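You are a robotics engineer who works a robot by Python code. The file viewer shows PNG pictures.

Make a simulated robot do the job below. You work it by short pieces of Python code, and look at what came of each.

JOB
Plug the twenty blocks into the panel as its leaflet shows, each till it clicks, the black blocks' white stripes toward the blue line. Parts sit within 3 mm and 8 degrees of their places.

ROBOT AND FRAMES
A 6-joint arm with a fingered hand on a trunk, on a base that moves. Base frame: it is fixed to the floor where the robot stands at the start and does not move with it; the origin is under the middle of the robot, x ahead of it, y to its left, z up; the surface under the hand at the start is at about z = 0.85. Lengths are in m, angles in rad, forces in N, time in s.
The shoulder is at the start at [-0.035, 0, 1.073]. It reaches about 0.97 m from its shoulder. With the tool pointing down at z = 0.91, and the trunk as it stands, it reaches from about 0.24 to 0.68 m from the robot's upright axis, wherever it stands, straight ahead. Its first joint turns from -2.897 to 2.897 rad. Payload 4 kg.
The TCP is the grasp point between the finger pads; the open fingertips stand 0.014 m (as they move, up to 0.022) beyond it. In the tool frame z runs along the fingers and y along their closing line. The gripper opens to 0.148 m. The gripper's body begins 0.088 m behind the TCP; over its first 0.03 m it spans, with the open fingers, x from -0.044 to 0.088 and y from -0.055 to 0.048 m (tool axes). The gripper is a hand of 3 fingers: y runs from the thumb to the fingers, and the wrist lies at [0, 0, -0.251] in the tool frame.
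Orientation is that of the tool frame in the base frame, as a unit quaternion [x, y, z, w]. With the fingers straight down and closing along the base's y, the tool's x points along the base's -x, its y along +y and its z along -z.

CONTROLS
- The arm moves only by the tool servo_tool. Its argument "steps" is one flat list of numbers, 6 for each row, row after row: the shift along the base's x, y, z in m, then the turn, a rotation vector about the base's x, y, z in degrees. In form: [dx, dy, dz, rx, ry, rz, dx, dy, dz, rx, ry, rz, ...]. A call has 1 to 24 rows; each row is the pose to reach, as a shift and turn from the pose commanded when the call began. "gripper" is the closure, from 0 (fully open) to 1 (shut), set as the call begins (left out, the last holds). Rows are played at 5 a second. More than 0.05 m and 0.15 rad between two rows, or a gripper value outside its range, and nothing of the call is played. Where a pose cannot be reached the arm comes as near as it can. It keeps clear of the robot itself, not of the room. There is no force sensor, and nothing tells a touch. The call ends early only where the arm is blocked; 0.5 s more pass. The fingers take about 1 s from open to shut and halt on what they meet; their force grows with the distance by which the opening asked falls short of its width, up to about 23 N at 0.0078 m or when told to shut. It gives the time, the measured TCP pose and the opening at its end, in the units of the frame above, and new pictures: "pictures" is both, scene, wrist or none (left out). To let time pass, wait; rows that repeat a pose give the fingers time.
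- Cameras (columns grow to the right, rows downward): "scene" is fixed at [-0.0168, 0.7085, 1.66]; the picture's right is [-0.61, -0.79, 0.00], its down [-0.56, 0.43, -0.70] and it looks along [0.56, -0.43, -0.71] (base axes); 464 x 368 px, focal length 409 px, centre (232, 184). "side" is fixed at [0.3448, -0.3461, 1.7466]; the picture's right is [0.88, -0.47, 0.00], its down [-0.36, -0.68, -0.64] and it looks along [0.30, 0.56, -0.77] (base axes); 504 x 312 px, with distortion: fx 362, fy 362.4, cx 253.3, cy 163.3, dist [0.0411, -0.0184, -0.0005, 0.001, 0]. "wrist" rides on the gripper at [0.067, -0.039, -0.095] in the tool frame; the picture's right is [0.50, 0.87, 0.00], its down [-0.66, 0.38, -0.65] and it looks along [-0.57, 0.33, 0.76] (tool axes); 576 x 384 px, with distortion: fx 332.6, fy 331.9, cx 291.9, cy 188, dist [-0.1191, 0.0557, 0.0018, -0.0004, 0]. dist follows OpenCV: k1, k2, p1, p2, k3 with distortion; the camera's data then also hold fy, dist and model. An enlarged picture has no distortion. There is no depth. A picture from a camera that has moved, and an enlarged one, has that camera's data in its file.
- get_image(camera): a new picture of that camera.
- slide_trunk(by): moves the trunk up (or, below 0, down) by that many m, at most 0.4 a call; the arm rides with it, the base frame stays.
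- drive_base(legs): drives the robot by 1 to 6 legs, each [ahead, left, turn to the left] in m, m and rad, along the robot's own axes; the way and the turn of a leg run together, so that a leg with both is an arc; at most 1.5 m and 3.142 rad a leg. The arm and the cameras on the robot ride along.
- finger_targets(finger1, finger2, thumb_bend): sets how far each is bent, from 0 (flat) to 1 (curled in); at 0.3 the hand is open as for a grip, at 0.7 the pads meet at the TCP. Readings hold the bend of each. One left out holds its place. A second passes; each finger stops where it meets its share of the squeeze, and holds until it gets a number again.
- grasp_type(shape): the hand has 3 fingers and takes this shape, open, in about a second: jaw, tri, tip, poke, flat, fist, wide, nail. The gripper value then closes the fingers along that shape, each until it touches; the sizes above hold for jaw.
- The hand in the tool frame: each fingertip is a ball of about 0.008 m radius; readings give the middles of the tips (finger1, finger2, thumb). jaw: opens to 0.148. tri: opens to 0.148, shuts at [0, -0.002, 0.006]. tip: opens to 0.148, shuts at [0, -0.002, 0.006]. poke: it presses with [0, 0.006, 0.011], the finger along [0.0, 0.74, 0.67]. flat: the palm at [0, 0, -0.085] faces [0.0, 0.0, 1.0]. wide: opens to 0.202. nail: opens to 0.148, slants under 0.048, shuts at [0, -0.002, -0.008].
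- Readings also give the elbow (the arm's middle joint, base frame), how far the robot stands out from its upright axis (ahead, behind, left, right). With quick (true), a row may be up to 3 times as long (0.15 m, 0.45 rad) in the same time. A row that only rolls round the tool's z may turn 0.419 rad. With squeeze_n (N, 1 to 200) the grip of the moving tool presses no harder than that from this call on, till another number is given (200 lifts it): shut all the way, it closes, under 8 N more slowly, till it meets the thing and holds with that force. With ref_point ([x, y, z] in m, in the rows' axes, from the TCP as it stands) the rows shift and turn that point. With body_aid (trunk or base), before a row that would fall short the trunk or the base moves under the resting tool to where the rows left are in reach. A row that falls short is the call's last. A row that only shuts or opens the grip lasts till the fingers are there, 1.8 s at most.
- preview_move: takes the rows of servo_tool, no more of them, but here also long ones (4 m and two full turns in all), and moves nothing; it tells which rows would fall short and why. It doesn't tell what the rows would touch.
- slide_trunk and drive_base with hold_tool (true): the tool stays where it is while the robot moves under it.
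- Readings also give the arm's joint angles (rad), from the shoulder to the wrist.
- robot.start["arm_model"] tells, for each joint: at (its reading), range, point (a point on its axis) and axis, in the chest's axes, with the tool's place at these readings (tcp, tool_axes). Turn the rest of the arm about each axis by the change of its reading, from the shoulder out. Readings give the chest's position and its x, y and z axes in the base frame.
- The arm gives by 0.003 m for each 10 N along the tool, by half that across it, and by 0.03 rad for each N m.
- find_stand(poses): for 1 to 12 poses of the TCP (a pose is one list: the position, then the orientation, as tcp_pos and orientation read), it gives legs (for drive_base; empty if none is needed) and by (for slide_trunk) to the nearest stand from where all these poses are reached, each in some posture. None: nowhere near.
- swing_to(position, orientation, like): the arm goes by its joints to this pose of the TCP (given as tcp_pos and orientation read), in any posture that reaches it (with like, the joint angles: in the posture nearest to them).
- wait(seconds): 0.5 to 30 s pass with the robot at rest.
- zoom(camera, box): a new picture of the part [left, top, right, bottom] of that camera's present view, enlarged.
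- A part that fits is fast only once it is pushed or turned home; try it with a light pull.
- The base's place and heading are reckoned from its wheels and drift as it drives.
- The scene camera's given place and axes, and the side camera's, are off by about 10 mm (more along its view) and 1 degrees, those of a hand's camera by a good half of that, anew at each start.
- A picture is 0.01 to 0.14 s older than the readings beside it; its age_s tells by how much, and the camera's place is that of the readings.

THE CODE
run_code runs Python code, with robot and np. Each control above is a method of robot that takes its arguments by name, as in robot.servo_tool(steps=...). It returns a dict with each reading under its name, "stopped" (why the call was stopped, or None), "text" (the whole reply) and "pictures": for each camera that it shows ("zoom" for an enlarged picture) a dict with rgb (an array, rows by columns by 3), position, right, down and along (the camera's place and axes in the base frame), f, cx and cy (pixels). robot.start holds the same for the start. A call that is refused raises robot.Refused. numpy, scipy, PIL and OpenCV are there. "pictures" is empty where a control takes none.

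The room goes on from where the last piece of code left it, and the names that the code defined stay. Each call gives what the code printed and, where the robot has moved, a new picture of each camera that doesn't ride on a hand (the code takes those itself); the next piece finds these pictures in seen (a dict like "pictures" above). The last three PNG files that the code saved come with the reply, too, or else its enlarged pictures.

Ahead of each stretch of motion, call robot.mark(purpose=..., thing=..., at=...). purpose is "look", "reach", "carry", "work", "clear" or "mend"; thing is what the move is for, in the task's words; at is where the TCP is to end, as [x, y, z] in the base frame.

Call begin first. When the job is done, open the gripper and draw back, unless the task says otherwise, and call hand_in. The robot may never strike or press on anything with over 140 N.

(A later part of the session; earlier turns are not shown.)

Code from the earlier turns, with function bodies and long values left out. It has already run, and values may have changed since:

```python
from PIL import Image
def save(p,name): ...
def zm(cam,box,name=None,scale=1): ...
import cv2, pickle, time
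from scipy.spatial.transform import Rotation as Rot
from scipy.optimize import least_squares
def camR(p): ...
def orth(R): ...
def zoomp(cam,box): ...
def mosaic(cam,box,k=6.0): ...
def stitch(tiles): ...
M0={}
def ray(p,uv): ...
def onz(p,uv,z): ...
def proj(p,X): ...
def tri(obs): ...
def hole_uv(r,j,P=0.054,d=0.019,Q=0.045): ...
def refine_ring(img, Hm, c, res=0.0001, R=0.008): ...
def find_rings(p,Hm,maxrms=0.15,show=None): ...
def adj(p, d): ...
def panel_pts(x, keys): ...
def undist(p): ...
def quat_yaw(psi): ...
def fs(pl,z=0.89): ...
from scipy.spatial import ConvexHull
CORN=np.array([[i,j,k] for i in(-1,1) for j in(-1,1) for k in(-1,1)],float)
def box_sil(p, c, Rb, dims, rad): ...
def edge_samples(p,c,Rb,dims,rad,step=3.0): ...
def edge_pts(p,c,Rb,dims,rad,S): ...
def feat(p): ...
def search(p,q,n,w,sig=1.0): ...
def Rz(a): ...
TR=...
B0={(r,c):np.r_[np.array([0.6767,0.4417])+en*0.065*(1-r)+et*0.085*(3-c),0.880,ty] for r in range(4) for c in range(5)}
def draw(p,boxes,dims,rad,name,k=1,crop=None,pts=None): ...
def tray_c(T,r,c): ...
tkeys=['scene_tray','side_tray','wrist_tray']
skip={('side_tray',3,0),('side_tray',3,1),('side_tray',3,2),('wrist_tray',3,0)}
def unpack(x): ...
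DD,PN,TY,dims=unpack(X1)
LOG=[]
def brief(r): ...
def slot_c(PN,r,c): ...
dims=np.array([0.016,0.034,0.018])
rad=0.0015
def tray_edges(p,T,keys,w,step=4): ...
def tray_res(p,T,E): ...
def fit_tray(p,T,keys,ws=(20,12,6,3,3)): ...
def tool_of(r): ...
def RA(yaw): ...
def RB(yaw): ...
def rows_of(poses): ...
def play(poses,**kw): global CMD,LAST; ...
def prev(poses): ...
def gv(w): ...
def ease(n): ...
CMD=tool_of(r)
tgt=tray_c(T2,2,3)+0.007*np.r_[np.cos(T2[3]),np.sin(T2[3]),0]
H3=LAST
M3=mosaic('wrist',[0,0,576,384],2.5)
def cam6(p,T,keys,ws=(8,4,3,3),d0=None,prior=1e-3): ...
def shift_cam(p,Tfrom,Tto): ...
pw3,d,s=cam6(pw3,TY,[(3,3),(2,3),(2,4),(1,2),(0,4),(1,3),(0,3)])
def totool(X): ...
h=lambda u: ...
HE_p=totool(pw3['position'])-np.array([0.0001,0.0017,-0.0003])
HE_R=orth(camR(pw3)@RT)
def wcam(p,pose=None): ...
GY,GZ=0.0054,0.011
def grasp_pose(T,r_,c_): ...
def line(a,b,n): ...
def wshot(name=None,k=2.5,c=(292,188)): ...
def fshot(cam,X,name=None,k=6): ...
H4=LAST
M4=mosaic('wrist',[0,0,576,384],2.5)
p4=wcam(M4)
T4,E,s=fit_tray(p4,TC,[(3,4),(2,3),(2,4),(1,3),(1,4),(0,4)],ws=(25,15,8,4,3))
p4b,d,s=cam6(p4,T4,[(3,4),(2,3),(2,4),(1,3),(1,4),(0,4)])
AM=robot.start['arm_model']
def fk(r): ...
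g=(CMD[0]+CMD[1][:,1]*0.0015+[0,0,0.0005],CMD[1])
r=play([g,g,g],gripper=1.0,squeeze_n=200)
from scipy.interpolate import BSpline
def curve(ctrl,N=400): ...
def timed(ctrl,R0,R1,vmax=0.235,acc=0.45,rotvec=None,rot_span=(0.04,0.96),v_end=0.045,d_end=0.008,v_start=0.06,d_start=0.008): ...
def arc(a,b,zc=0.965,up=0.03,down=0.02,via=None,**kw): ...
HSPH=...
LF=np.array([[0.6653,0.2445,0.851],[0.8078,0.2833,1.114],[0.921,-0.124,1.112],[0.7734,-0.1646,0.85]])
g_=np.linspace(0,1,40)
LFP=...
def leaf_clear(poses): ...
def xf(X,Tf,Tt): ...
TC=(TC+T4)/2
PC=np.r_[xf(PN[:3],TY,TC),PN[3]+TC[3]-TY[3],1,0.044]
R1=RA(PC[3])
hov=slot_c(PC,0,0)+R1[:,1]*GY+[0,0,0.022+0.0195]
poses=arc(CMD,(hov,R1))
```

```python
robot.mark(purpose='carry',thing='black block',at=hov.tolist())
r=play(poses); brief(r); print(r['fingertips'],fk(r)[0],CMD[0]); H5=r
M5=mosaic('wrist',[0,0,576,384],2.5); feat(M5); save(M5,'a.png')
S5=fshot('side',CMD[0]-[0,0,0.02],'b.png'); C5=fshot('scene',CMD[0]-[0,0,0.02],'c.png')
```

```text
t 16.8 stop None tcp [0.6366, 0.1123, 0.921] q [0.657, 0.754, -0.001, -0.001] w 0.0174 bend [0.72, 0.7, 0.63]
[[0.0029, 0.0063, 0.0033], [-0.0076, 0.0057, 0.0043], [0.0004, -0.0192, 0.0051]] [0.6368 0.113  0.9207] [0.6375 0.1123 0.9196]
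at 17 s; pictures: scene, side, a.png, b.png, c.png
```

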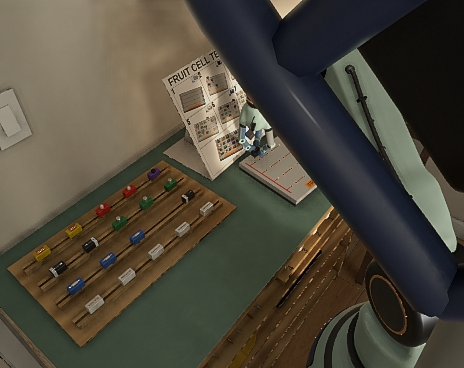

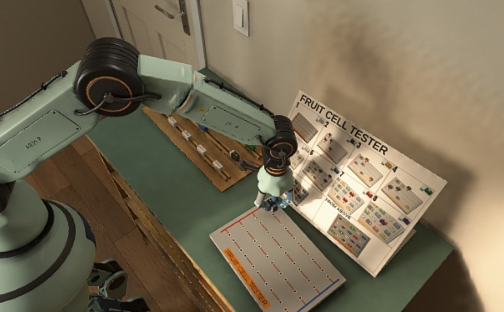

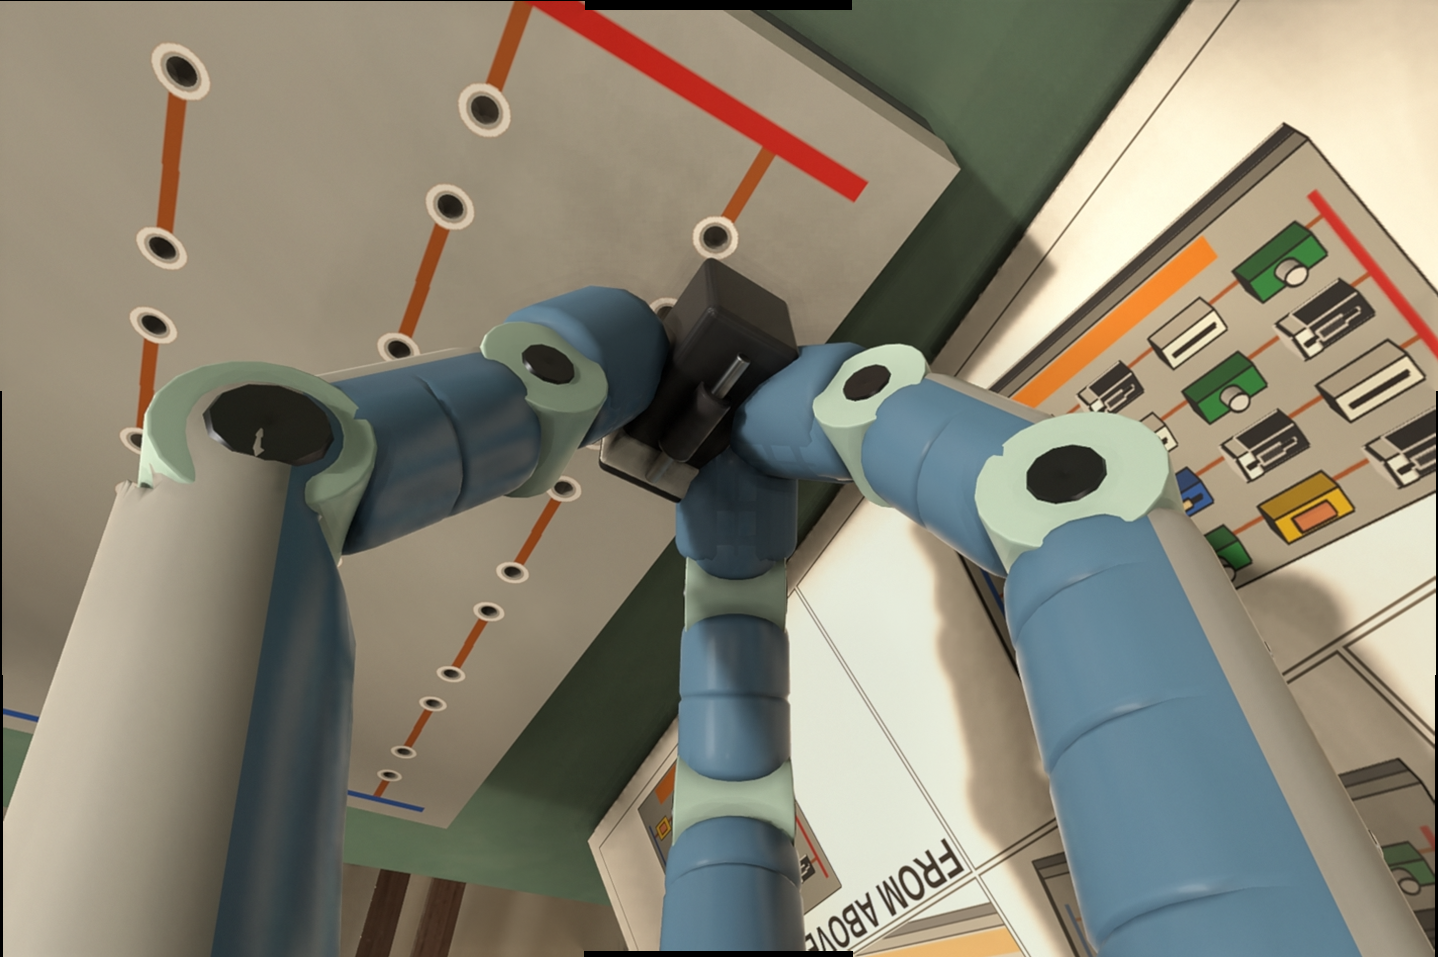

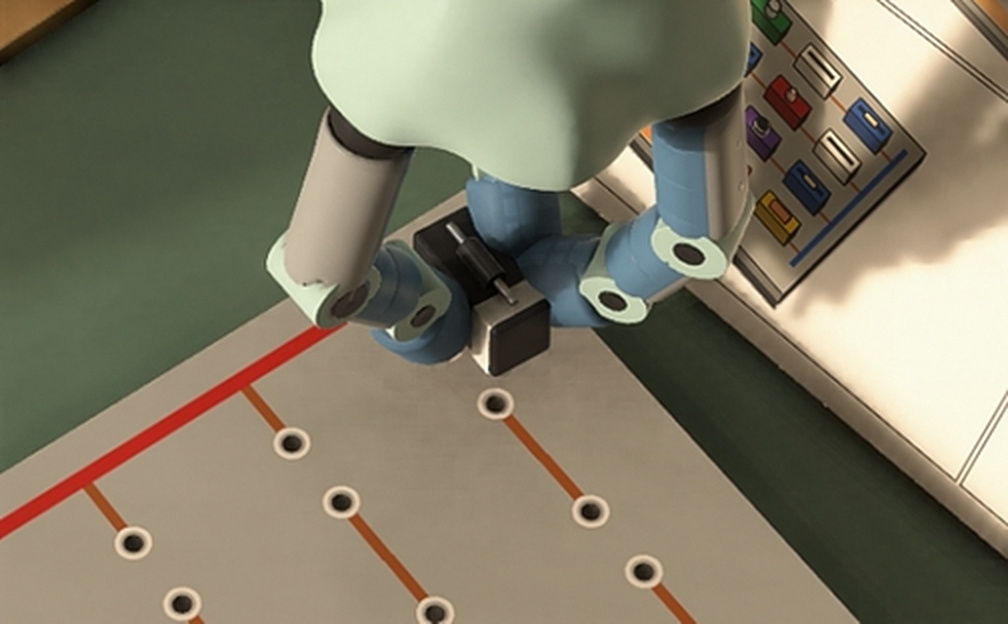

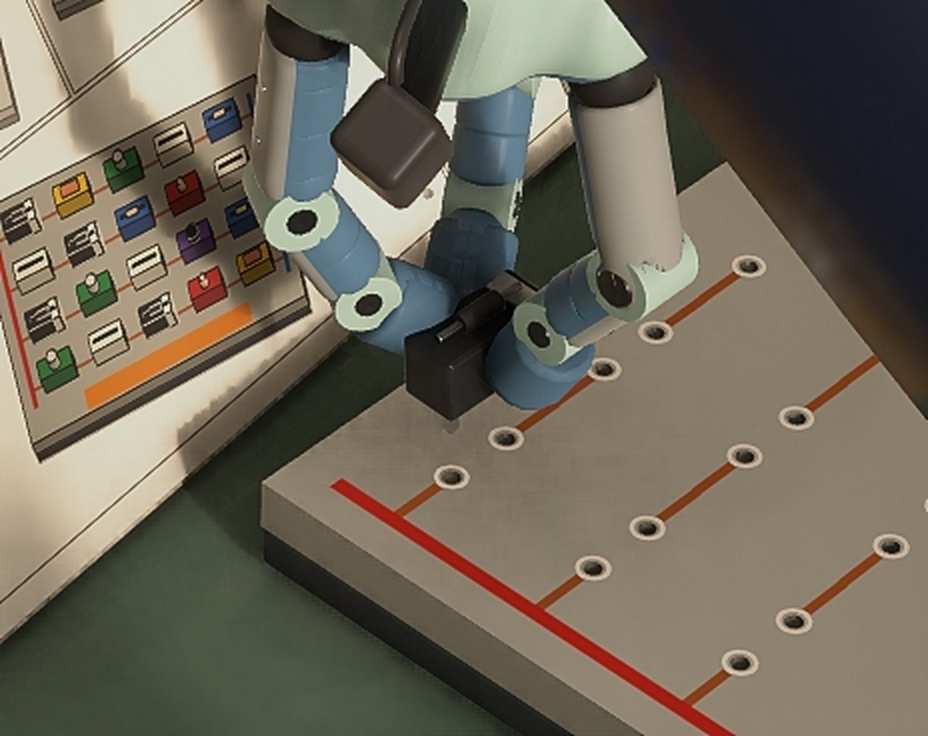

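```python
def pan_frame(P):
    c,s=np.cos(P[3]),np.sin(P[3]); return np.array(P[:3]),np.array([s,-c,0]),np.array([c,s,0])
def pan_H(p,P):
    o,eu,ev=pan_frame(P); K=np.array([[p['f'],0,p['cx']],[0,p['f'],p['cy']],[0,0,1]])
    return K@camR(p)@np.c_[eu,ev,o-p['position']]
ALLH=[(r_,j) for r_ in range(4) for j in range(10)]
def huv(r_,j): return hole_uv(r_,j,0.054,0.019,0.044)
FILLED={}
def ring_coarse(p,P,keys,rng=0.006):
    Hm=pan_H(p,P); g=p['rgb'].astype(np.float32).mean(2); res=0.0002
    n=int((rng+0.005)/res); ax=np.arange(-n,n+1)*res; m=int(0.005/res); a2=np.arange(-m,m+1)*res
    rr=np.hypot(*np.meshgrid(a2,a2)); tp=np.where(rr<0.0021,0.0,np.where(rr<0.0028,0.6,np.where(rr<0.00425,1.0,0.68))).astype(np.float32)
    acc=0
    for k in keys:
        c=huv(*k); G=np.stack(np.meshgrid(c[0]+ax,c[1]+ax),-1)
        px=cv2.perspectiveTransform(G.reshape(-1,1,2),Hm).reshape(len(ax),len(ax),2).astype(np.float32)
        im=cv2.remap(g,px[...,0],px[...,1],cv2.INTER_LINEAR)
        acc=acc+np.clip(np.nan_to_num(cv2.matchTemplate(im,tp,cv2.TM_CCOEFF_NORMED)),0,1)**4
    i,j=np.unravel_index(np.argmax(acc),acc.shape); return np.array([j-(n-m),i-(n-m)])*res
def vis_holes(p,P,maxd=0.30):
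    out=[]
    for k in ALLH:
        if (k[0],k[1]//2) in FILLED: continue
        X=panel_pts(P,[k])[0]; v=X-p['position']
        if v@p['along']<0.02 or np.linalg.norm(v)>maxd: continue
        u=proj(p,X)[0]
        if 10<u[0]<p['rgb'].shape[1]-10 and 10<u[1]<p['rgb'].shape[0]-10: out.append(k)
    return out
def loc_rings(p,P,maxd=0.30):
    keys=vis_holes(p,P,maxd); sft=ring_coarse(p,P,keys); o,eu,ev=pan_frame(P)
    q=dict(p); q['position']=p['position']-sft[0]*eu-sft[1]*ev; d=np.zeros(6)
    for it in range(3):
        Hm=pan_H(adj(q,d),P); ob={}
        for k in keys:
            a=refine_ring(p['rgb'],Hm,huv(*k))
            if a is not None and a[2]<(0.2 if it==0 else 0.13) and 0.0039<a[1]<0.0046: ob[k]=a[0]
        X=panel_pts(P,list(ob)); U=np.array(list(ob.values()))
        s=least_squares(lambda y:np.r_[(proj(adj(q,y),X)-U).ravel()/0.3,y[:3]/0.01,y[3:]/0.006],d,x_scale=0.001,loss='soft_l1'); d=s.x
    return adj(q,d),ob,np.sqrt(np.mean(s.fun[:-6]**2))*0.3
def tool_from_cam(q):
    R=orth(camR(q).T@HE_R); return q['position']-R@HE_p,R
def cmd2w(pose,PCm):
    R=Rz(PN[3]-PCm[3]); return R@(pose[0]-PCm[:3])+PN[:3],R@pose[1]
pw5,ob,rms=loc_rings(wcam(M5,cmd2w(CMD,PC)),PN); print(len(ob),rms,list(ob))
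tw=tool_from_cam(pw5); tp=cmd2w(CMD,PC); print('tool seen - commanded',tw[0]-tp[0],Rot.from_matrix(tw[1]@tp[1].T).as_rotvec())
# block frame in tool: x across = tool y, y along = tool x, z up = -tool z
BT=np.array([[0,1,0],[1,0,0],[0,0,-1.]])
def blk(tool,y):
    return tool[0]+tool[1]@y[:3],tool[1]@Rot.from_rotvec(y[3:]).as_matrix()@BT
y0=np.array([0,-0.006,0.0105,0,0,0])
b=blk(tw,y0)
u=proj(pw5,b[0])[0]
W5=wshot(None,2.5,(285,150)); pz5=dict(W5); [pz5.__setitem__(k,pw5[k]) for k in('position','right','down','along')]
_=draw(pz5,[b],dims,rad,'a.png',2); _=draw(S5,[b],dims,rad,'b.png',4,crop=(170,70,330,220)); _=draw(C5,[b],dims,rad,'c.png',4,crop=(160,100,320,260))
```

```text
9 0.027633069643327245 [(0, 4), (0, 5), (0, 6), (0, 7), (1, 0), (1, 1), (2, 1), (2, 2), (2, 3)]
tool seen - commanded [ 0.0022 -0.0001  0.0011] [0.     0.0036 0.0013]
at 17 s; pictures: a.png, b.png, c.png
```

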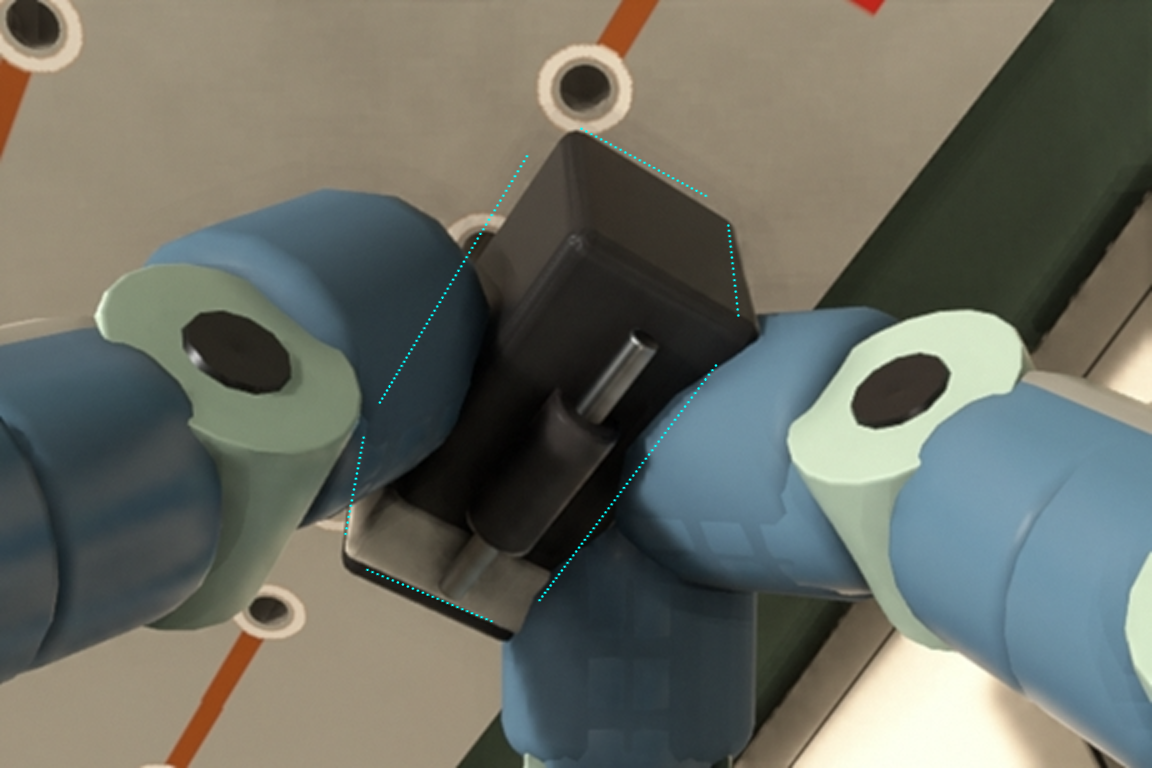

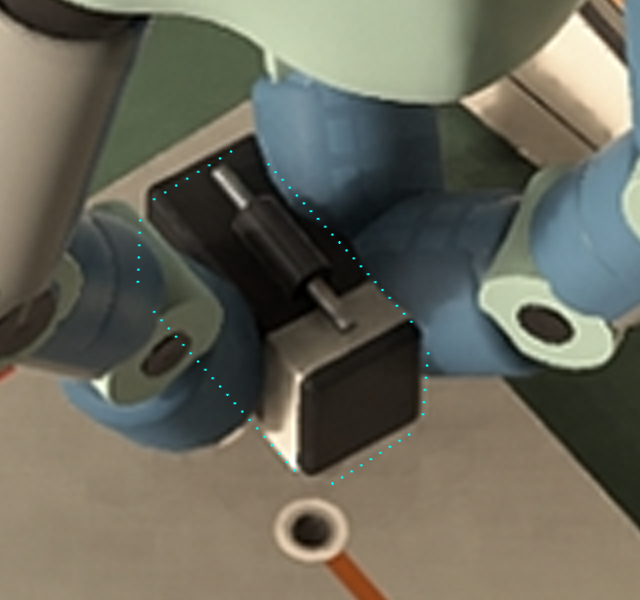

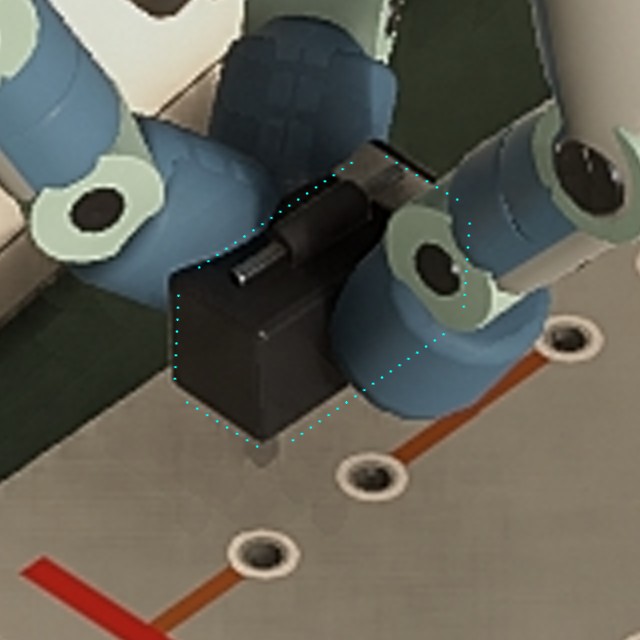

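```python
def hand_spheres(r):
    out=[]
    for i,t in enumerate(np.array(r['fingertips'])):
        a=np.radians([30,150,270][i]); e=np.array([np.cos(a),np.sin(a),0]); rho=t@e; z=np.array([0,0,1.])
        c0=t+0.0025*e
        j3=c0+((0.0145+0.15*(0.03-rho))*e-(0.015-0.1*(0.03-rho))*z if i<2 else (0.006+0.2*(0.03-rho))*e-0.019*z)
        j2=((0.058 if i<2 else 0.056)-0.45*(0.03-rho))*e-(0.040 if i<2 else 0.043)*z; j1=0.04*e-0.088*z
        for A,B,n in((c0,j3,6),(j3,j2,8),(j2,j1,10)):
            for s in np.linspace(0,1,n): out.append(np.r_[A+(B-A)*s,0.0108 if A is c0 else 0.0125])
    for z_,r_ in((-0.125,0.052),(-0.16,0.045),(-0.2,0.04),(-0.25,0.06)): out.append([0,0,z_,r_])
    out.append([0.075,-0.043,-0.104,0.02]); out.append([0.05,-0.03,-0.115,0.015])
    return np.array(out)
def occluded(p,X,sph,margin=0.0008):
    o=p['position']; v=X-o; L=np.linalg.norm(v,axis=1); d=v/L[:,None]
    c=sph[:,:3]-o; t=d@c.T; dist=np.sqrt(np.maximum((c*c).sum(1)[None]-t*t,0)); R=sph[:,3][None]+margin
    tin=t-np.sqrt(np.maximum(R*R-dist*dist,0))
    far_=np.linalg.norm(c,axis=1)[None]>sph[:,3][None]+0.02
    return ((dist<R)&(tin<L[:,None]+0.001)&(t>0)&far_).any(1)
def sample3d(c,Rb,S):
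    X=c+(CORN*(dims/2-rad))@Rb.T; return X[S[:,0].astype(int)]*(1-S[:,2:3])+X[S[:,1].astype(int)]*S[:,2:3]
COMP={'black':[(0,s,0.011,0.0032) for s in(-.005,0,.005)]+[(0,s,0.010,0.0012) for s in(-.011,-.008,.008,.011)],
'blue':[(0,s,0.011,0.0028) for s in(-.004,0,.004)]+[(0,s,0.010,0.0012) for s in(-.011,-.008,.008,.011)],
'yellow':[(0,s,0.0105,0.004) for s in(-.008,-.004,0,.004,.008)],'white':[(0,s,0.0095,0.0013) for s in np.linspace(-.011,.011,9)],
'green':[(0,0,z_,0.0056) for z_ in(.011,.014,.017)],'red':[(0,0,z_,0.004) for z_ in(.011,.014,.016)],'purple':[(0,0,z_,0.0066) for z_ in(.010,.012)]}
def fit_block(views,tool,y0,sph_t,color,ws=(2.5,1.5,0.8,0.5,0.4),sig=(0.003,0.003,0.003,0.15,0.15,0.15),extra=None,wts=None):
    # ws: search half-widths in mm
    y=np.array(y0,float); sph=np.c_[tool[0]+sph_t[:,:3]@tool[1].T,sph_t[:,3]]
    if extra is not None and len(extra): sph=np.r_[sph,extra]
    for w in ws:
        c,Rb=blk(tool,y); E=[]; cs=np.array(COMP[color]); cs=np.c_[c+cs[:,:3]@Rb.T,cs[:,3]]
        for i,p in enumerate(views):
            ppm=p['f']/((c-p['position'])@p['along'])/1000
            S=edge_samples(p,c,Rb,dims,rad,max(1.5,ppm*0.5)); q,n=edge_pts(p,c,Rb,dims,rad,S); X=sample3d(c,Rb,S)
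            dq=np.array([ray(p,u) for u in q]); X=p['position']+dq*np.linalg.norm(X-p['position'],axis=1)[:,None]
            vis=~occluded(p,X,sph)&~occluded(p,p['position']+dq*3,cs,0.0005)
            e,g=search(p,q,n,max(2.0,w*ppm),max(0.6,w*ppm/10)); ok=vis&(g>0.02/max(1,w*ppm/8))
            sg=(0.10 if ppm>4 else 0.25)*(1 if wts is None else wts[i])
            E.append((p,S[ok],e[ok],ppm,sg,vis.sum()))
        def f(y_):
            c,Rb=blk(tool,y_); out=[]
            for p,S,e,ppm,sg,_ in E:
                if len(S)==0: continue
                q,n=edge_pts(p,c,Rb,dims,rad,S); d=((q-e)*n).sum(1)/ppm/(sg*max(1,w*1.5))
                out.append(np.sign(d)*np.sqrt(np.log1p(d*d))*0.6)
            return np.concatenate(out+[(y_-y0)/np.array(sig)])
        s=least_squares(f,y,x_scale=[1e-3]*3+[0.05]*3); y=s.x
    c,Rb=blk(tool,y); info=[]
    for p,S,e,ppm,sg,nv in E:
        if len(S): q,n=edge_pts(p,c,Rb,dims,rad,S); d=np.abs(((q-e)*n).sum(1))/ppm; info.append((int(nv),int((d<sg*2).sum()),round(float(np.median(d)),2)))
        else: info.append((int(nv),0,9))
    return y,info,E,np.sqrt(np.diag(np.linalg.inv(s.jac.T@s.jac)))
def withpose(p,q):
    o=dict(p)
    for k in('position','right','down','along'): o[k]=q[k]
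    return o
def panelv(p,b,e,k,half,sph=None):
    u=proj(p,b[0])[0]; ppm=p['f']/((b[0]-p['position'])@p['along'])/1000; hh=half*ppm; sc=250/hh
    M=np.array([[sc,0,250-sc*u[0]],[0,sc,250-sc*u[1]]]); im=cv2.warpAffine(p['rgb'],M,(500,500),flags=cv2.INTER_CUBIC)
    im=(255*(im/255.)**0.75).astype(np.uint8)
    S=edge_samples(p,b[0],b[1],dims,rad,ppm*1.2); q,n=edge_pts(p,b[0],b[1],dims,rad,S)
    def dot(U,col,r_):
        for v in U: cv2.circle(im,tuple(np.round((M@np.r_[v,1])*16).astype(int)),r_,col,-1,cv2.LINE_AA,4)
    if e is not None: dot(e,(255,0,255),12)
    dot(q,(0,255,255),16)
    if k is not None: dot(proj(p,k),(255,255,0),28)
    return im
PIN=0.010
def pins(b,L=None): return np.array([b[0]+b[1]@[0,s*0.0095,-0.009-(PIN if L is None else L)] for s in(1,-1)])
def showfit(E,b,name='a.png',half=32):
    Image.fromarray(np.hstack([panelv(e[0],b,e[2],pins(b),half) for e in E])).save(name)
sp=hand_spheres(H5)
for vs in([pz5],[pz5,S5],[pz5,C5],[pz5,S5,C5]):
    y,info,E,sd=fit_block(vs,tw,y0,sp,'black'); print(y[:3]*1000,np.degrees(y[3:]),info,sd[:3]*1000,np.degrees(sd[3:]))
showfit(E,blk(tw,y))
```

```text
[ 0.0047 -5.4571  9.42  ] [ 0.9038 -3.017   3.6071] [(76, 76, 0.02)] [0.0877 0.1065 0.2168] [1.0897 1.6332 0.5898]
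[ 0.2443 -5.7215  8.7053] [1.2094 0.9815 3.6191] [(76, 72, 0.02), (50, 50, 0.14)] [0.0497 0.0866 0.1112] [0.8537 0.7968 0.3964]
[ 0.0615 -5.556   9.1652] [ 1.1067 -1.0941  3.623 ] [(76, 74, 0.02), (41, 41, 0.02)] [0.0816 0.0973 0.1396] [0.9465 0.6348 0.5786]
[ 0.2263 -5.7099  8.8607] [ 0.9628 -0.4707  3.8121] [(75, 73, 0.02), (50, 50, 0.11), (40, 40, 0.11)] [0.0496 0.0816 0.084 ] [0.7981 0.6245 0.38  ]
at 17 s; pictures: a.png
```

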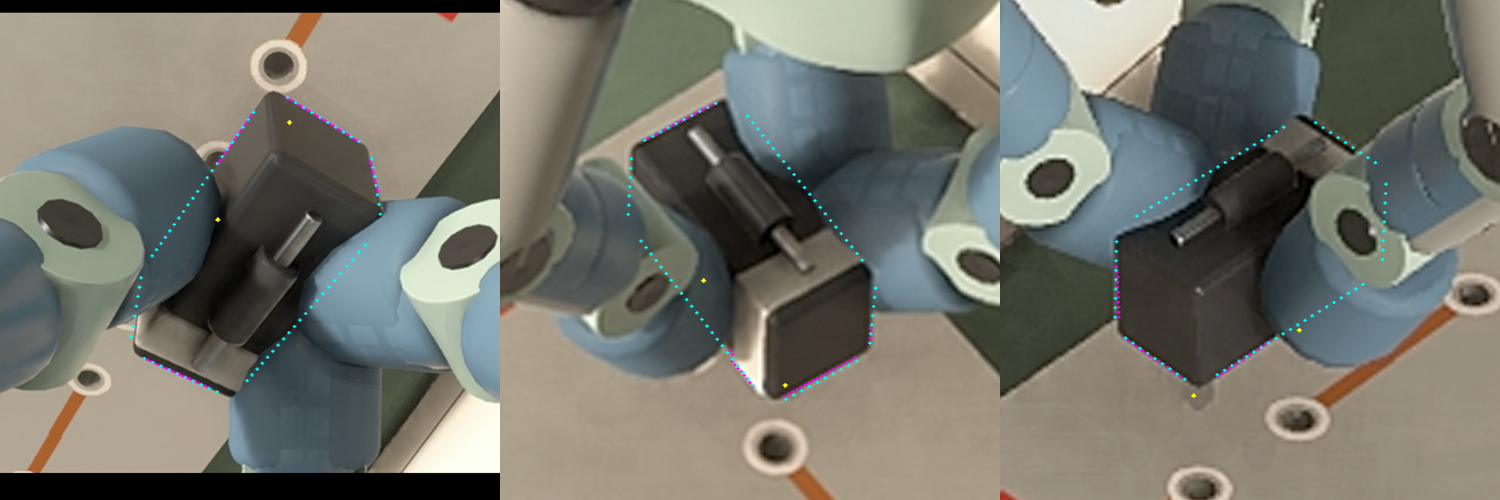

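```python
# refine dims with close views of the tray
vw=[(pw3,[(3,3),(1,2),(0,4),(2,3),(2,4)]),(shift_cam(p4b,T4,TY),[(3,3),(1,3),(0,4),(2,3),(2,4)])]+[(adj(M0[k],DD[k.split('_')[0]]),[q for q in B0 if (k,)+q not in skip and TR[q[0]][q[1]]!='black']) for k in tkeys]
EE=[tray_edges(p,TY,ks,3,3) for p,ks in vw]
def f(z):
    global dims,rad
    dims=z[:3]; rad=z[3]; out=[]
    for i,((p,ks),E_) in enumerate(zip(vw,EE)):
        d=z[4+6*i:10+6*i]; out.append(tray_res(adj(p,d),TY,E_)); out.append(d*100)
    return np.concatenate(out)
s=least_squares(f,np.r_[0.016,0.034,0.018,0.0015,np.zeros(30)],x_scale=0.001,loss='cauchy',f_scale=0.4); print(s.x[:4]*1000,np.median(np.abs(s.fun))); print(s.x[4:].reshape(5,6))
dims=s.x[:3].copy(); rad=s.x[3]
for vs in([pz5],[pz5,S5],[pz5,C5],[pz5,S5,C5]):
    y,info,E,sd=fit_block(vs,tw,y0,sp,'black'); print(y[:3]*1000,np.degrees(y[3:]),info)
b=blk(tw,y); PIN=0.012
u=proj(C5,pins(b))[0]; M=np.array([[14,0,350-14*u[0]],[0,14,300-14*u[1]]]); im=cv2.warpAffine(C5['rgb'],M,(700,700),flags=cv2.INTER_CUBIC)
im=np.clip((im.astype(float)-30)*2,0,255).astype(np.uint8)
for L in(0,0.004,0.008,0.010,0.012,0.014):
    v=M@np.r_[proj(C5,pins(b,L))[0],1]; cv2.circle(im,(int(v[0]),int(v[1])),3,(255,255,0),-1)
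Image.fromarray(im).save('a.png'); print(C5['f']/((b[0]-C5['position'])@C5['along'])/1000*14,'px/mm')
```

```text
[16.1674 34.1336 18.2532  2.0742] 0.28897476396737565
[[-0.0006 -0.0002  0.0001 -0.0001  0.0034  0.0009]
 [-0.0006 -0.0001  0.0005 -0.0002  0.0039  0.003 ]
 [ 0.0008  0.0002  0.      0.0001 -0.0007  0.0005]
 [ 0.001   0.0006  0.0006  0.0005 -0.0009  0.    ]
 [ 0.     -0.0006  0.0004 -0.0012  0.0001  0.0001]]
[ 0.2626 -5.5439  9.0062] [ 1.1169 -3.4462  3.7371] [(70, 70, 0.01)]
[ 0.3593 -5.6641  8.7136] [ 1.4892 -1.8525  3.9962] [(71, 71, 0.01), (44, 44, 0.12)]
[ 0.2633 -5.5547  8.9335] [ 1.4886 -2.6685  3.7608] [(72, 72, 0.02), (38, 38, 0.1)]
[ 0.356  -5.6705  8.782 ] [ 1.0883 -2.6814  3.9784] [(72, 72, 0.02), (44, 44, 0.12), (38, 38, 0.1)]
30.3699825992009 px/mm
at 17 s; pictures: a.png
```

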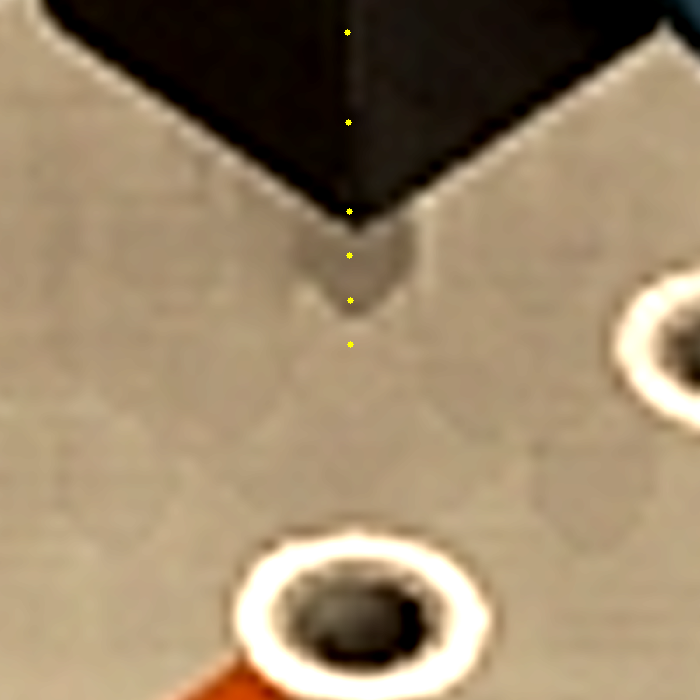

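```python
CH=np.array([0.001,0.0]); dims=np.array([0.016,0.034,0.018]); rad=0.0
def edge_samples(p,c,Rb,dims,rad,step=3.0):
    X=c+(CORN*np.array(dims)/2)@Rb.T; uv=proj(p,X); h=ConvexHull(uv).vertices; S=[]
    for a,b in zip(h,np.roll(h,-1)):
        if (CORN[a]!=CORN[b]).sum()!=1: continue
        L=np.linalg.norm(uv[b]-uv[a]); m=0.0024/np.linalg.norm(X[b]-X[a]); n=max(2,int(L*(1-2*m)/step))
        for s in np.linspace(m,1-m,n): S.append((a,b,s))
    return np.array(S)
def edge_pts(p,c,Rb,dims,rad,S):
    X=c+(CORN*np.array(dims)/2)@Rb.T
    a=S[:,0].astype(int);b=S[:,1].astype(int);s=S[:,2:3]
    P=X[a]*(1-s)+X[b]*s; o=np.array(p['position'])
    n3=np.cross(X[b]-X[a],P-o); n3/=np.linalg.norm(n3,axis=1,keepdims=True)
    n3*=np.sign(((P-c)*n3).sum(1))[:,None]
    nb=np.sort(np.abs(n3@Rb),axis=1); hh=CH[0]*nb[:,1]+CH[1]*(nb[:,1]+nb[:,2]-1)
    uv=proj(p,X); e=uv[b]-uv[a]; n=np.c_[e[:,1],-e[:,0]]; n/=np.linalg.norm(n,axis=1,keepdims=True)
    q=proj(p,P-hh[:,None]*n3); n*=np.sign(((q-proj(p,c))*n).sum(1))[:,None]
    return q,n
EE=[tray_edges(p,TY,ks,3,3) for p,ks in vw]
for free in (0,1):
    def f(z):
        global dims,CH
        dims=z[:3]; CH=z[3:5]; out=[(z[:3]-[0.016,0.034,0.018])*(1e6 if not free else 1)]
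        for i,((p,ks),E_) in enumerate(zip(vw,EE)):
            d=z[5+6*i:11+6*i]; out.append(tray_res(adj(p,d),TY,E_)); out.append(d*100)
        return np.concatenate(out)
    s=least_squares(f,np.r_[0.016,0.034,0.018,0.001,0,np.zeros(30)],x_scale=0.001,loss='cauchy',f_scale=0.4); print(s.x[:5]*1000,s.cost)
    dims=s.x[:3].copy(); CH=s.x[3:5].copy()
    hl=panel_pts(PN,[(0,0),(0,1)])
    for vs in([pz5],[pz5,S5],[pz5,C5],[pz5,S5,C5]):
        y,info,E,sd=fit_block(vs,tw,y0,sp,'black'); print(y[:3]*1000,np.degrees(y[3:]),info,((pins(blk(tw,y))-hl)*1000).round(2).tolist())
    if not free: keep=(dims.copy(),CH.copy())
```

```text
[16.     34.     18.      0.5635  0.9092] 249.56409899123014
[ 0.1903 -5.512   9.0645] [ 1.5558 -3.2294  3.9451] [(69, 68, 0.01)] [[2.18, -1.08, 12.01], [0.92, -1.18, 13.09]]
[ 0.3428 -5.6447  8.6992] [ 1.4361 -1.8836  3.8565] [(68, 68, 0.02), (43, 41, 0.13)] [[2.02, -0.44, 12.57], [0.78, -0.56, 13.21]]
[ 0.2047 -5.5369  9.0057] [ 1.3509 -2.8133  3.7712] [(69, 68, 0.02), (38, 38, 0.12)] [[2.19, -0.91, 12.13], [0.98, -1.01, 13.07]]
[ 0.3374 -5.6617  8.7821] [ 1.0602 -2.8472  3.9575] [(69, 68, 0.02), (44, 43, 0.22), (38, 38, 0.11)] [[2.19, -0.79, 12.35], [0.92, -0.9, 13.3]]
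[15.8348 33.711  17.9221  1.1037 -0.1732] 246.65124784226876
[ 0.3246 -5.5397  8.8575] [ 1.4524 -3.2421  3.8837] [(67, 67, 0.01)] [[2.17, -0.95, 12.21], [0.93, -1.05, 13.3]]
[ 0.3842 -5.6089  8.7137] [ 1.434  -2.8394  3.9664] [(66, 66, 0.02), (44, 42, 0.12)] [[2.1, -0.75, 12.42], [0.83, -0.85, 13.37]]
[ 0.3072 -5.5389  8.8666] [ 1.4474 -3.1123  3.8231] [(67, 67, 0.02), (38, 38, 0.1)] [[2.16, -0.92, 12.22], [0.94, -1.02, 13.27]]
[ 0.3819 -5.627   8.7502] [ 1.1728 -3.2309  3.9964] [(66, 66, 0.02), (44, 42, 0.11), (38, 38, 0.1)] [[2.19, -0.89, 12.32], [0.91, -0.99, 13.4]]
at 17 s; pictures: none, as the robot has not moved
```

```python
def des_tool(y,slot,hgt,flipped=False,P=None):
    # tool pose (world) that has the block upright over the slot, its underside hgt above the panel
    P=PN if P is None else P
    Rb=(RB if flipped else RA)(P[3])@BT
    Rin=Rot.from_rotvec(y[3:]).as_matrix()@BT
    R=Rb@Rin.T; c=slot_c(P,*slot)+[0,0,0.009+hgt]
    return c-R@y[:3],R
def to_cmd(des,tw):
    Q=Rz(PC[3]-PN[3])
    return CMD[0]+Q@(des[0]-tw[0]),Q@des[1]@tw[1].T@Q.T@CMD[1]
def wfull(k=2.5):
    m=mosaic('wrist',[0,0,576,384],k); return m
def observe(color,y0,slot,name='a.png',fixed=True,ws=(2.5,1.5,0.8,0.5,0.4),sig=(0.003,0.003,0.003,0.15,0.15,0.15),cams=('side','scene')):
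    m=wfull(); p,ob,rms=loc_rings(wcam(m,cmd2w(CMD,PC)),PN); tw=tool_from_cam(p)
    z=withpose(wshot(None,2.5,(285,150)),p); vs=[z]
    c=blk(tw,y0)[0]
    if fixed: vs+=[fshot(k,c) for k in cams]
    y,info,E,sd=fit_block(vs,tw,y0,hand_spheres(LAST),color,ws=ws,sig=sig,extra=placed_spheres())
    b=blk(tw,y); showfit(E,b,name)
    hl=panel_pts(PN,[(slot[0],2*slot[1]),(slot[0],2*slot[1]+1)]); pn=pins(b); 
    if pn[0,1]<pn[1,1]: pn=pn[::-1]
    tp=cmd2w(CMD,PC); up=b[1][:,2]
    print('rings',len(ob),round(rms,2),'tool-cmd mm',((tw[0]-tp[0])*1000).round(2),'deg',np.degrees(Rot.from_matrix(tw[1]@tp[1].T).as_rotvec()).round(2))
    print(' in hand',(y[:3]*1000).round(2),np.degrees(y[3:]).round(1),info,'pins-holes',((pn-hl)*1000).round(2).tolist(),'gap',round((b[0][2]-0.009-PN[2])*1000,2),'tilt',np.degrees(up[:2]).round(1))
    OBS.append(dict(cmd=CMD,tw=tw,y=y,r=LAST,slot=slot,color=color,cam=p))
    return tw,y,b
def placed_spheres():
    out=[]
    for (r_,c_),col in FILLED.items():
        c=slot_c(PN,r_,c_)+[0,0,0.009]; R=Rz(PN[3])
        for s in(-.01,-.005,0,.005,.01): out.append(np.r_[c+R@[0,s,0.001],0.0105])
        for q in COMP[col]: out.append(np.r_[c+R@q[:3],q[3]])
    return np.array(out).reshape(-1,4)
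OBS=[]
y=(y+np.r_[0.00032,-0.00554,0.00886,np.radians([1.45,-3.1,3.85])])/2
g=to_cmd(des_tool(y,(0,0),0.0145),tw)
robot.mark(purpose='carry',thing='black block',at=g[0].tolist())
r=play(line(CMD,g,4)); brief(r); print(r['fingertips'],fk(r)[0]-CMD[0])
tw,y,b=observe('black',y,(0,0))
```

```text
t 18.0 stop None tcp [0.6341, 0.1127, 0.9087] q [0.632, 0.775, 0.029, -0.011] w 0.0175 bend [0.72, 0.7, 0.63]
[[0.0009, 0.005, 0.0032], [-0.009, 0.0036, 0.0041], [0.0001, -0.0197, 0.0051]] [-0.0025  0.0009  0.    ]
rings 12 0.02 tool-cmd mm [ 1.94  0.47 -0.06] deg [ 0.09  0.02 -0.05]
 in hand [-0.25 -6.12  8.89] [ 0.1 -1.7  8.6] [(64, 64, 0.02), (39, 36, 0.21), (37, 37, 0.01)] pins-holes [[0.49, 0.57, 1.53], [-1.09, 0.43, 0.97]] gap 13.24 tilt [-1.  -1.7]
at 18 s; pictures: scene, side, a.png
```

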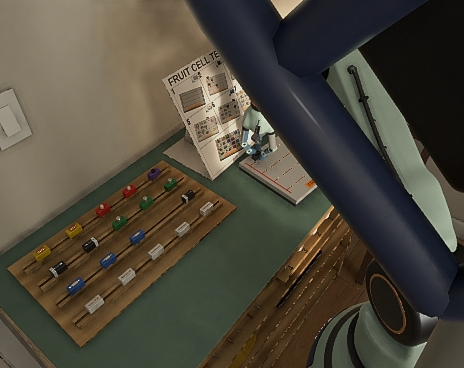

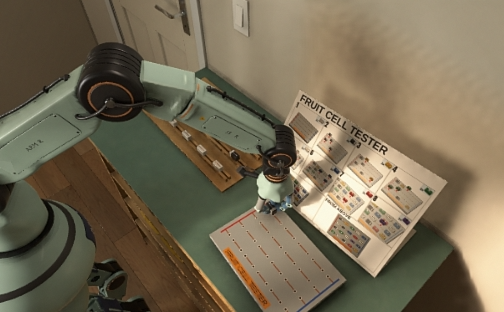

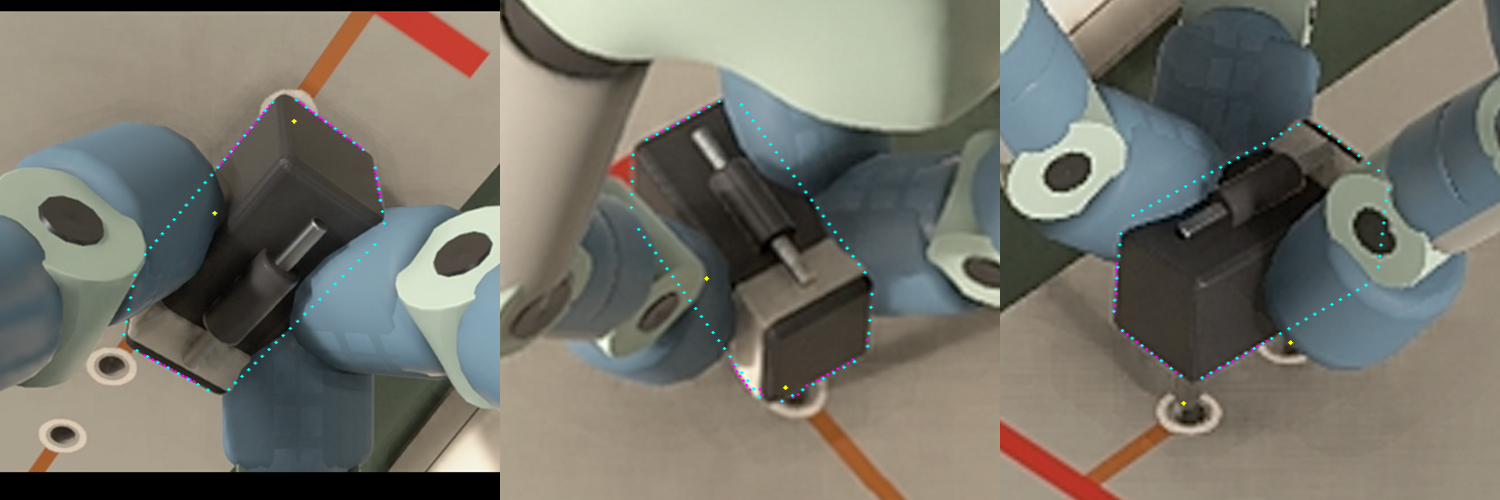

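```python
yp=y.copy(); yp[5]+=np.radians(1.0)
seq=[to_cmd(des_tool(yp,(0,0),h_),tw) for h_ in (0.0125,0.010,0.006,0.002,-0.001,-0.002)]
robot.mark(purpose='work',thing='black block',at=seq[-1][0].tolist())
r=play(seq); brief(r); print(r['fingertips'],fk(r)[0]-CMD[0])
tw,y,b=observe('black',yp,(0,0))
```

```text
t 19.7 stop None tcp [0.6339, 0.1137, 0.8955] q [0.591, 0.807, 0.008, -0.008] w 0.0174 bend [0.73, 0.7, 0.63]
[[0.0013, 0.005, 0.0017], [-0.0104, 0.0043, 0.0041], [0.0001, -0.0197, 0.0051]] [-0.0018  0.0015  0.0021]
rings 6 0.03 tool-cmd mm [2.12 0.81 1.86] deg [-0.26 -0.06  0.1 ]
 in hand [-0.5  -6.21  8.83] [ 1.1 -1.7 11.7] [(63, 63, 0.02), (33, 26, 0.12), (38, 38, 0.1)] pins-holes [[0.19, -0.15, -12.1], [-0.45, -0.22, -11.95]] gap -0.02 tilt [0.9 0.5]
at 20 s; pictures: scene, side, a.png
```

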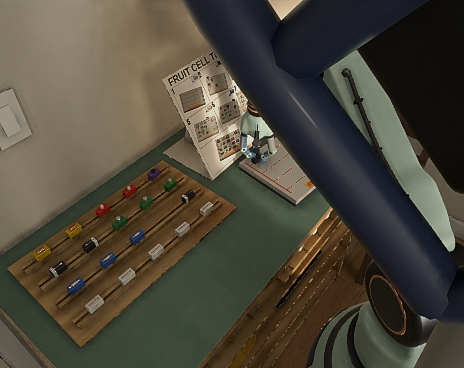

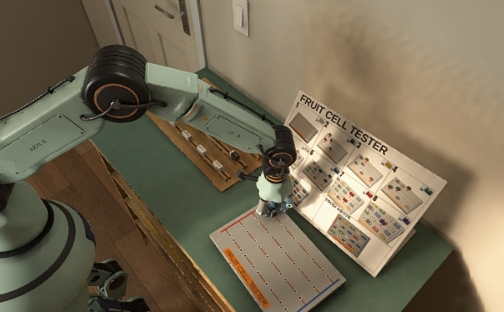

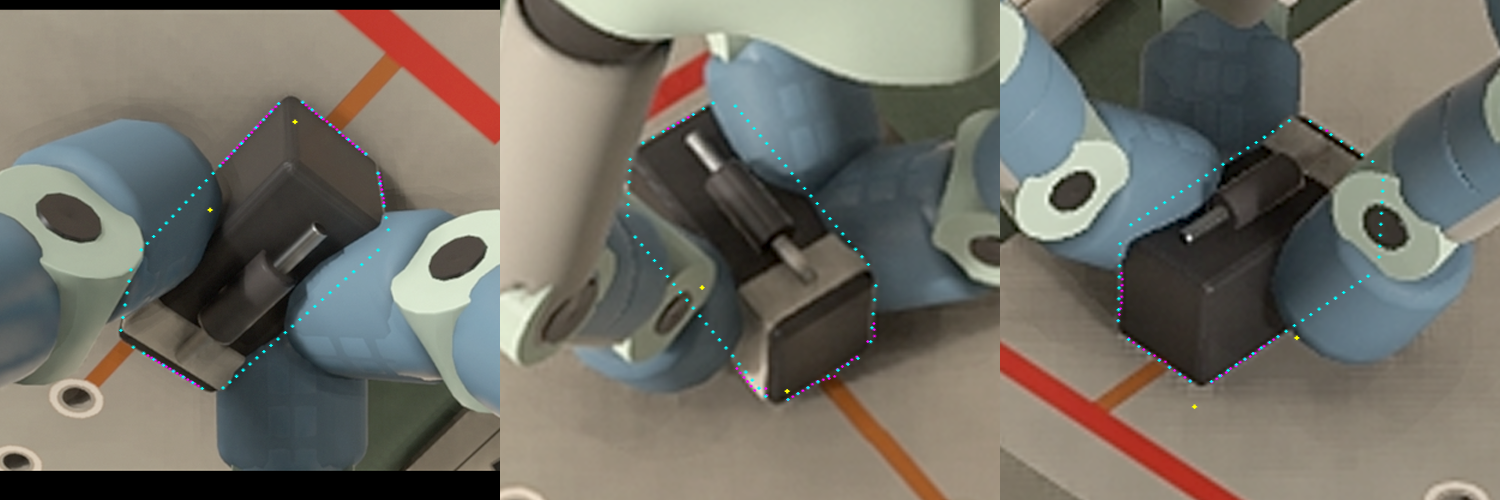

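```python
g=(CMD[0]+[0,0,0.0019+0.0015],CMD[1])
robot.mark(purpose='work',thing='black block',at=g[0].tolist())
r=play([((CMD[0]+g[0])/2,g[1]),g]); brief(r); print(r['fingertips'],fk(r)[0]-CMD[0])
tw,y,b=observe('black',y,(0,0))
print(fshot('side',slot_c(PN,1,1),'b.png',4)['f'])
```

```text
t 20.6 stop None tcp [0.6339, 0.1138, 0.8958] q [0.591, 0.807, 0.008, -0.01] w 0.0171 bend [0.73, 0.7, 0.63]
[[0.0013, 0.005, 0.0017], [-0.0104, 0.0043, 0.0041], [0.0001, -0.0197, 0.0051]] [-0.0015  0.001  -0.0011]
rings 6 0.02 tool-cmd mm [ 2.18  0.92 -1.34] deg [-0.2   0.    0.05]
 in hand [-0.59 -6.31  9.02] [ 1.  -1.8 11.7] [(64, 64, 0.02), (33, 26, 0.13), (38, 38, 0.11)] pins-holes [[0.17, -0.16, -12.09], [-0.48, -0.24, -11.92]] gap -0.01 tilt [0.9 0.6]
1450.8
at 21 s; pictures: scene, side, a.png, b.png
```

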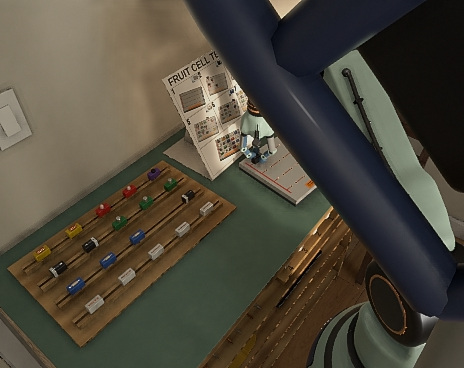

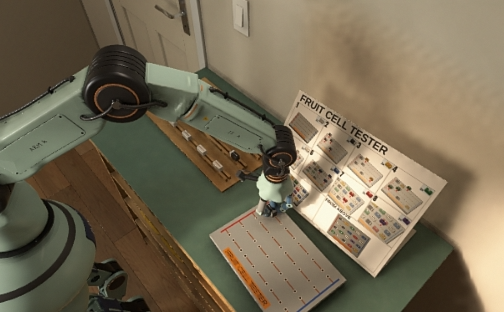

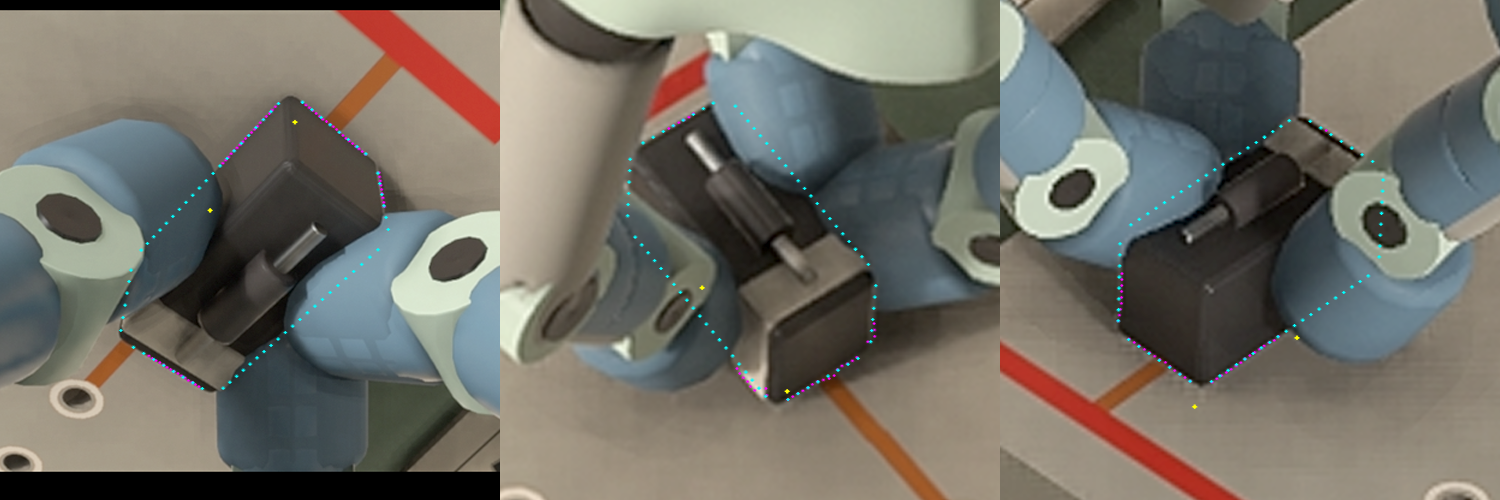

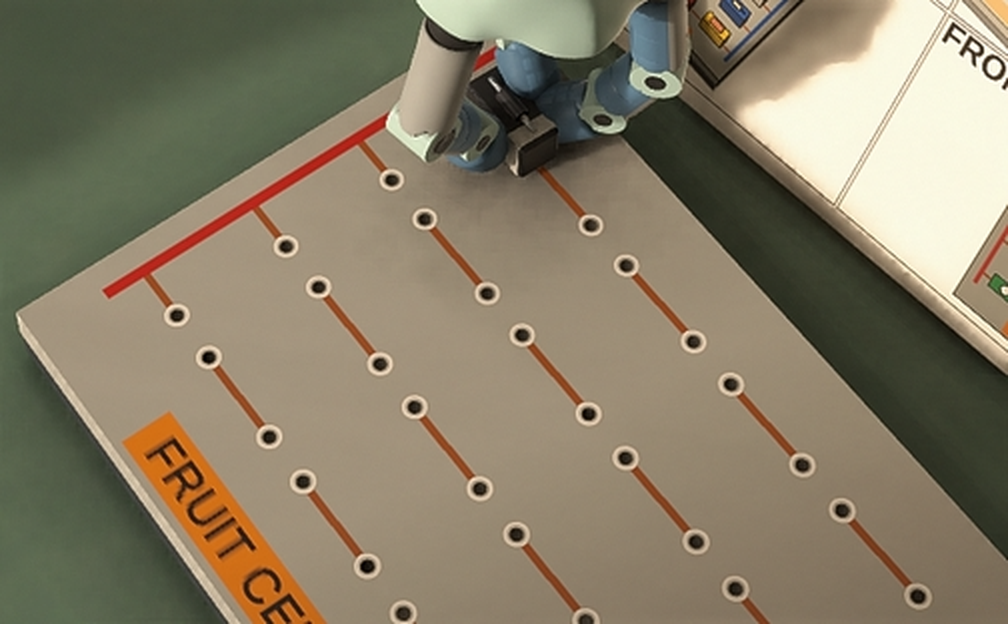

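```python
FILLED[(0,0)]='black'; TAKEN={(2,3)}
TC=np.array([0.677,0.4404,0.8808,0.217]); PC[:2]+=[-0.0020,-0.0006]
GY,GZ=0.0056,0.0108
def grasp_pose(rc,lean_n=0.0,lean_t=0.0):
    # lean_n: fingers point away from the robot ; lean_t: fingers point to the left
    R0=RA(TC[3]); en=R0[:,1]; et=R0[:,0]
    R=Rot.from_rotvec(np.radians(lean_t)*en).as_matrix()@Rot.from_rotvec(-np.radians(lean_n)*et).as_matrix()@R0
    grip=tray_c(TC,*rc)+[0,0,GZ-0.006]
    p=grip+R[:,1]*GY-R[:,2]*0.006
    return p,R
def nominal_y(g,rc):
    Rb=RA(TC[3])@BT
    return np.r_[(tray_c(TC,*rc)-g[0])@g[1],Rot.from_matrix(g[1].T@Rb@BT.T).as_rotvec()]
def reach(rc,lean_n=0,lean_t=0,via=None,wopen=0.036,go=True,rotvec=None,zc=0.965):
    global GR,YG
    GR=grasp_pose(rc,lean_n,lean_t); YG=nominal_y(GR,rc)
    poses=[CMD]+arc(CMD,GR,zc=zc,up=0.045,down=0.045,via=via,rotvec=rotvec)
    lc=leaf_clear(poses); print('rows',len(poses),'leaflet',round(lc,3))
    if len(poses)<=24: pv=prev(poses); print(pv)
    if not go: return poses
    assert lc>0.015 and pv.startswith('every')
    robot.mark(purpose='reach',thing=TR[rc[0]][rc[1]]+' block',at=GR[0].tolist())
    r=play(poses,gripper=gv(wopen)); brief(r); return r
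def look_grasp(rc,y0=None,name='a.png',ws=(3.5,2.0,1.0,0.5,0.4),sig=(0.003,0.003,0.002,0.01,0.01,0.02)):
    y0=YG if y0 is None else y0
    z=wcam(wshot(None,2.2,(288,155)))
    y,info,E,sd=fit_block([z],CMD,y0,hand_spheres(LAST),TR[rc[0]][rc[1]],ws=ws,sig=sig)
    showfit(E,blk(CMD,y),name,40); print(' block in tool',(y[:3]*1000).round(2),np.degrees(y[3:]).round(1),'want',(YG[:3]*1000).round(1),info,'fk-cmd',((fk(LAST)[0]-CMD[0])*1000).round(1))
    return y,info
r=reach((1,1))
yg,info=look_grasp((1,1)); _=fshot('side',slot_c(PN,0,0),'b.png'); _=fshot('scene',CMD[0],'c.png')
```

```text
rows 18 leaflet 0.04
every row is in reach
t 25.2 stop None tcp [0.6458, 0.6059, 0.89] q [0.627, 0.779, -0.001, -0.003] w 0.038 bend [0.6, 0.6, 0.6]
 block in tool [ 0.38 -3.89 10.51] [ 0.1  0.2 -0.1] want [-0.  -5.6 10.8] [(169, 140, 0.03)] fk-cmd [-2.4  0.2 -0.2]
at 25 s; pictures: scene, side, a.png, b.png, c.png
```

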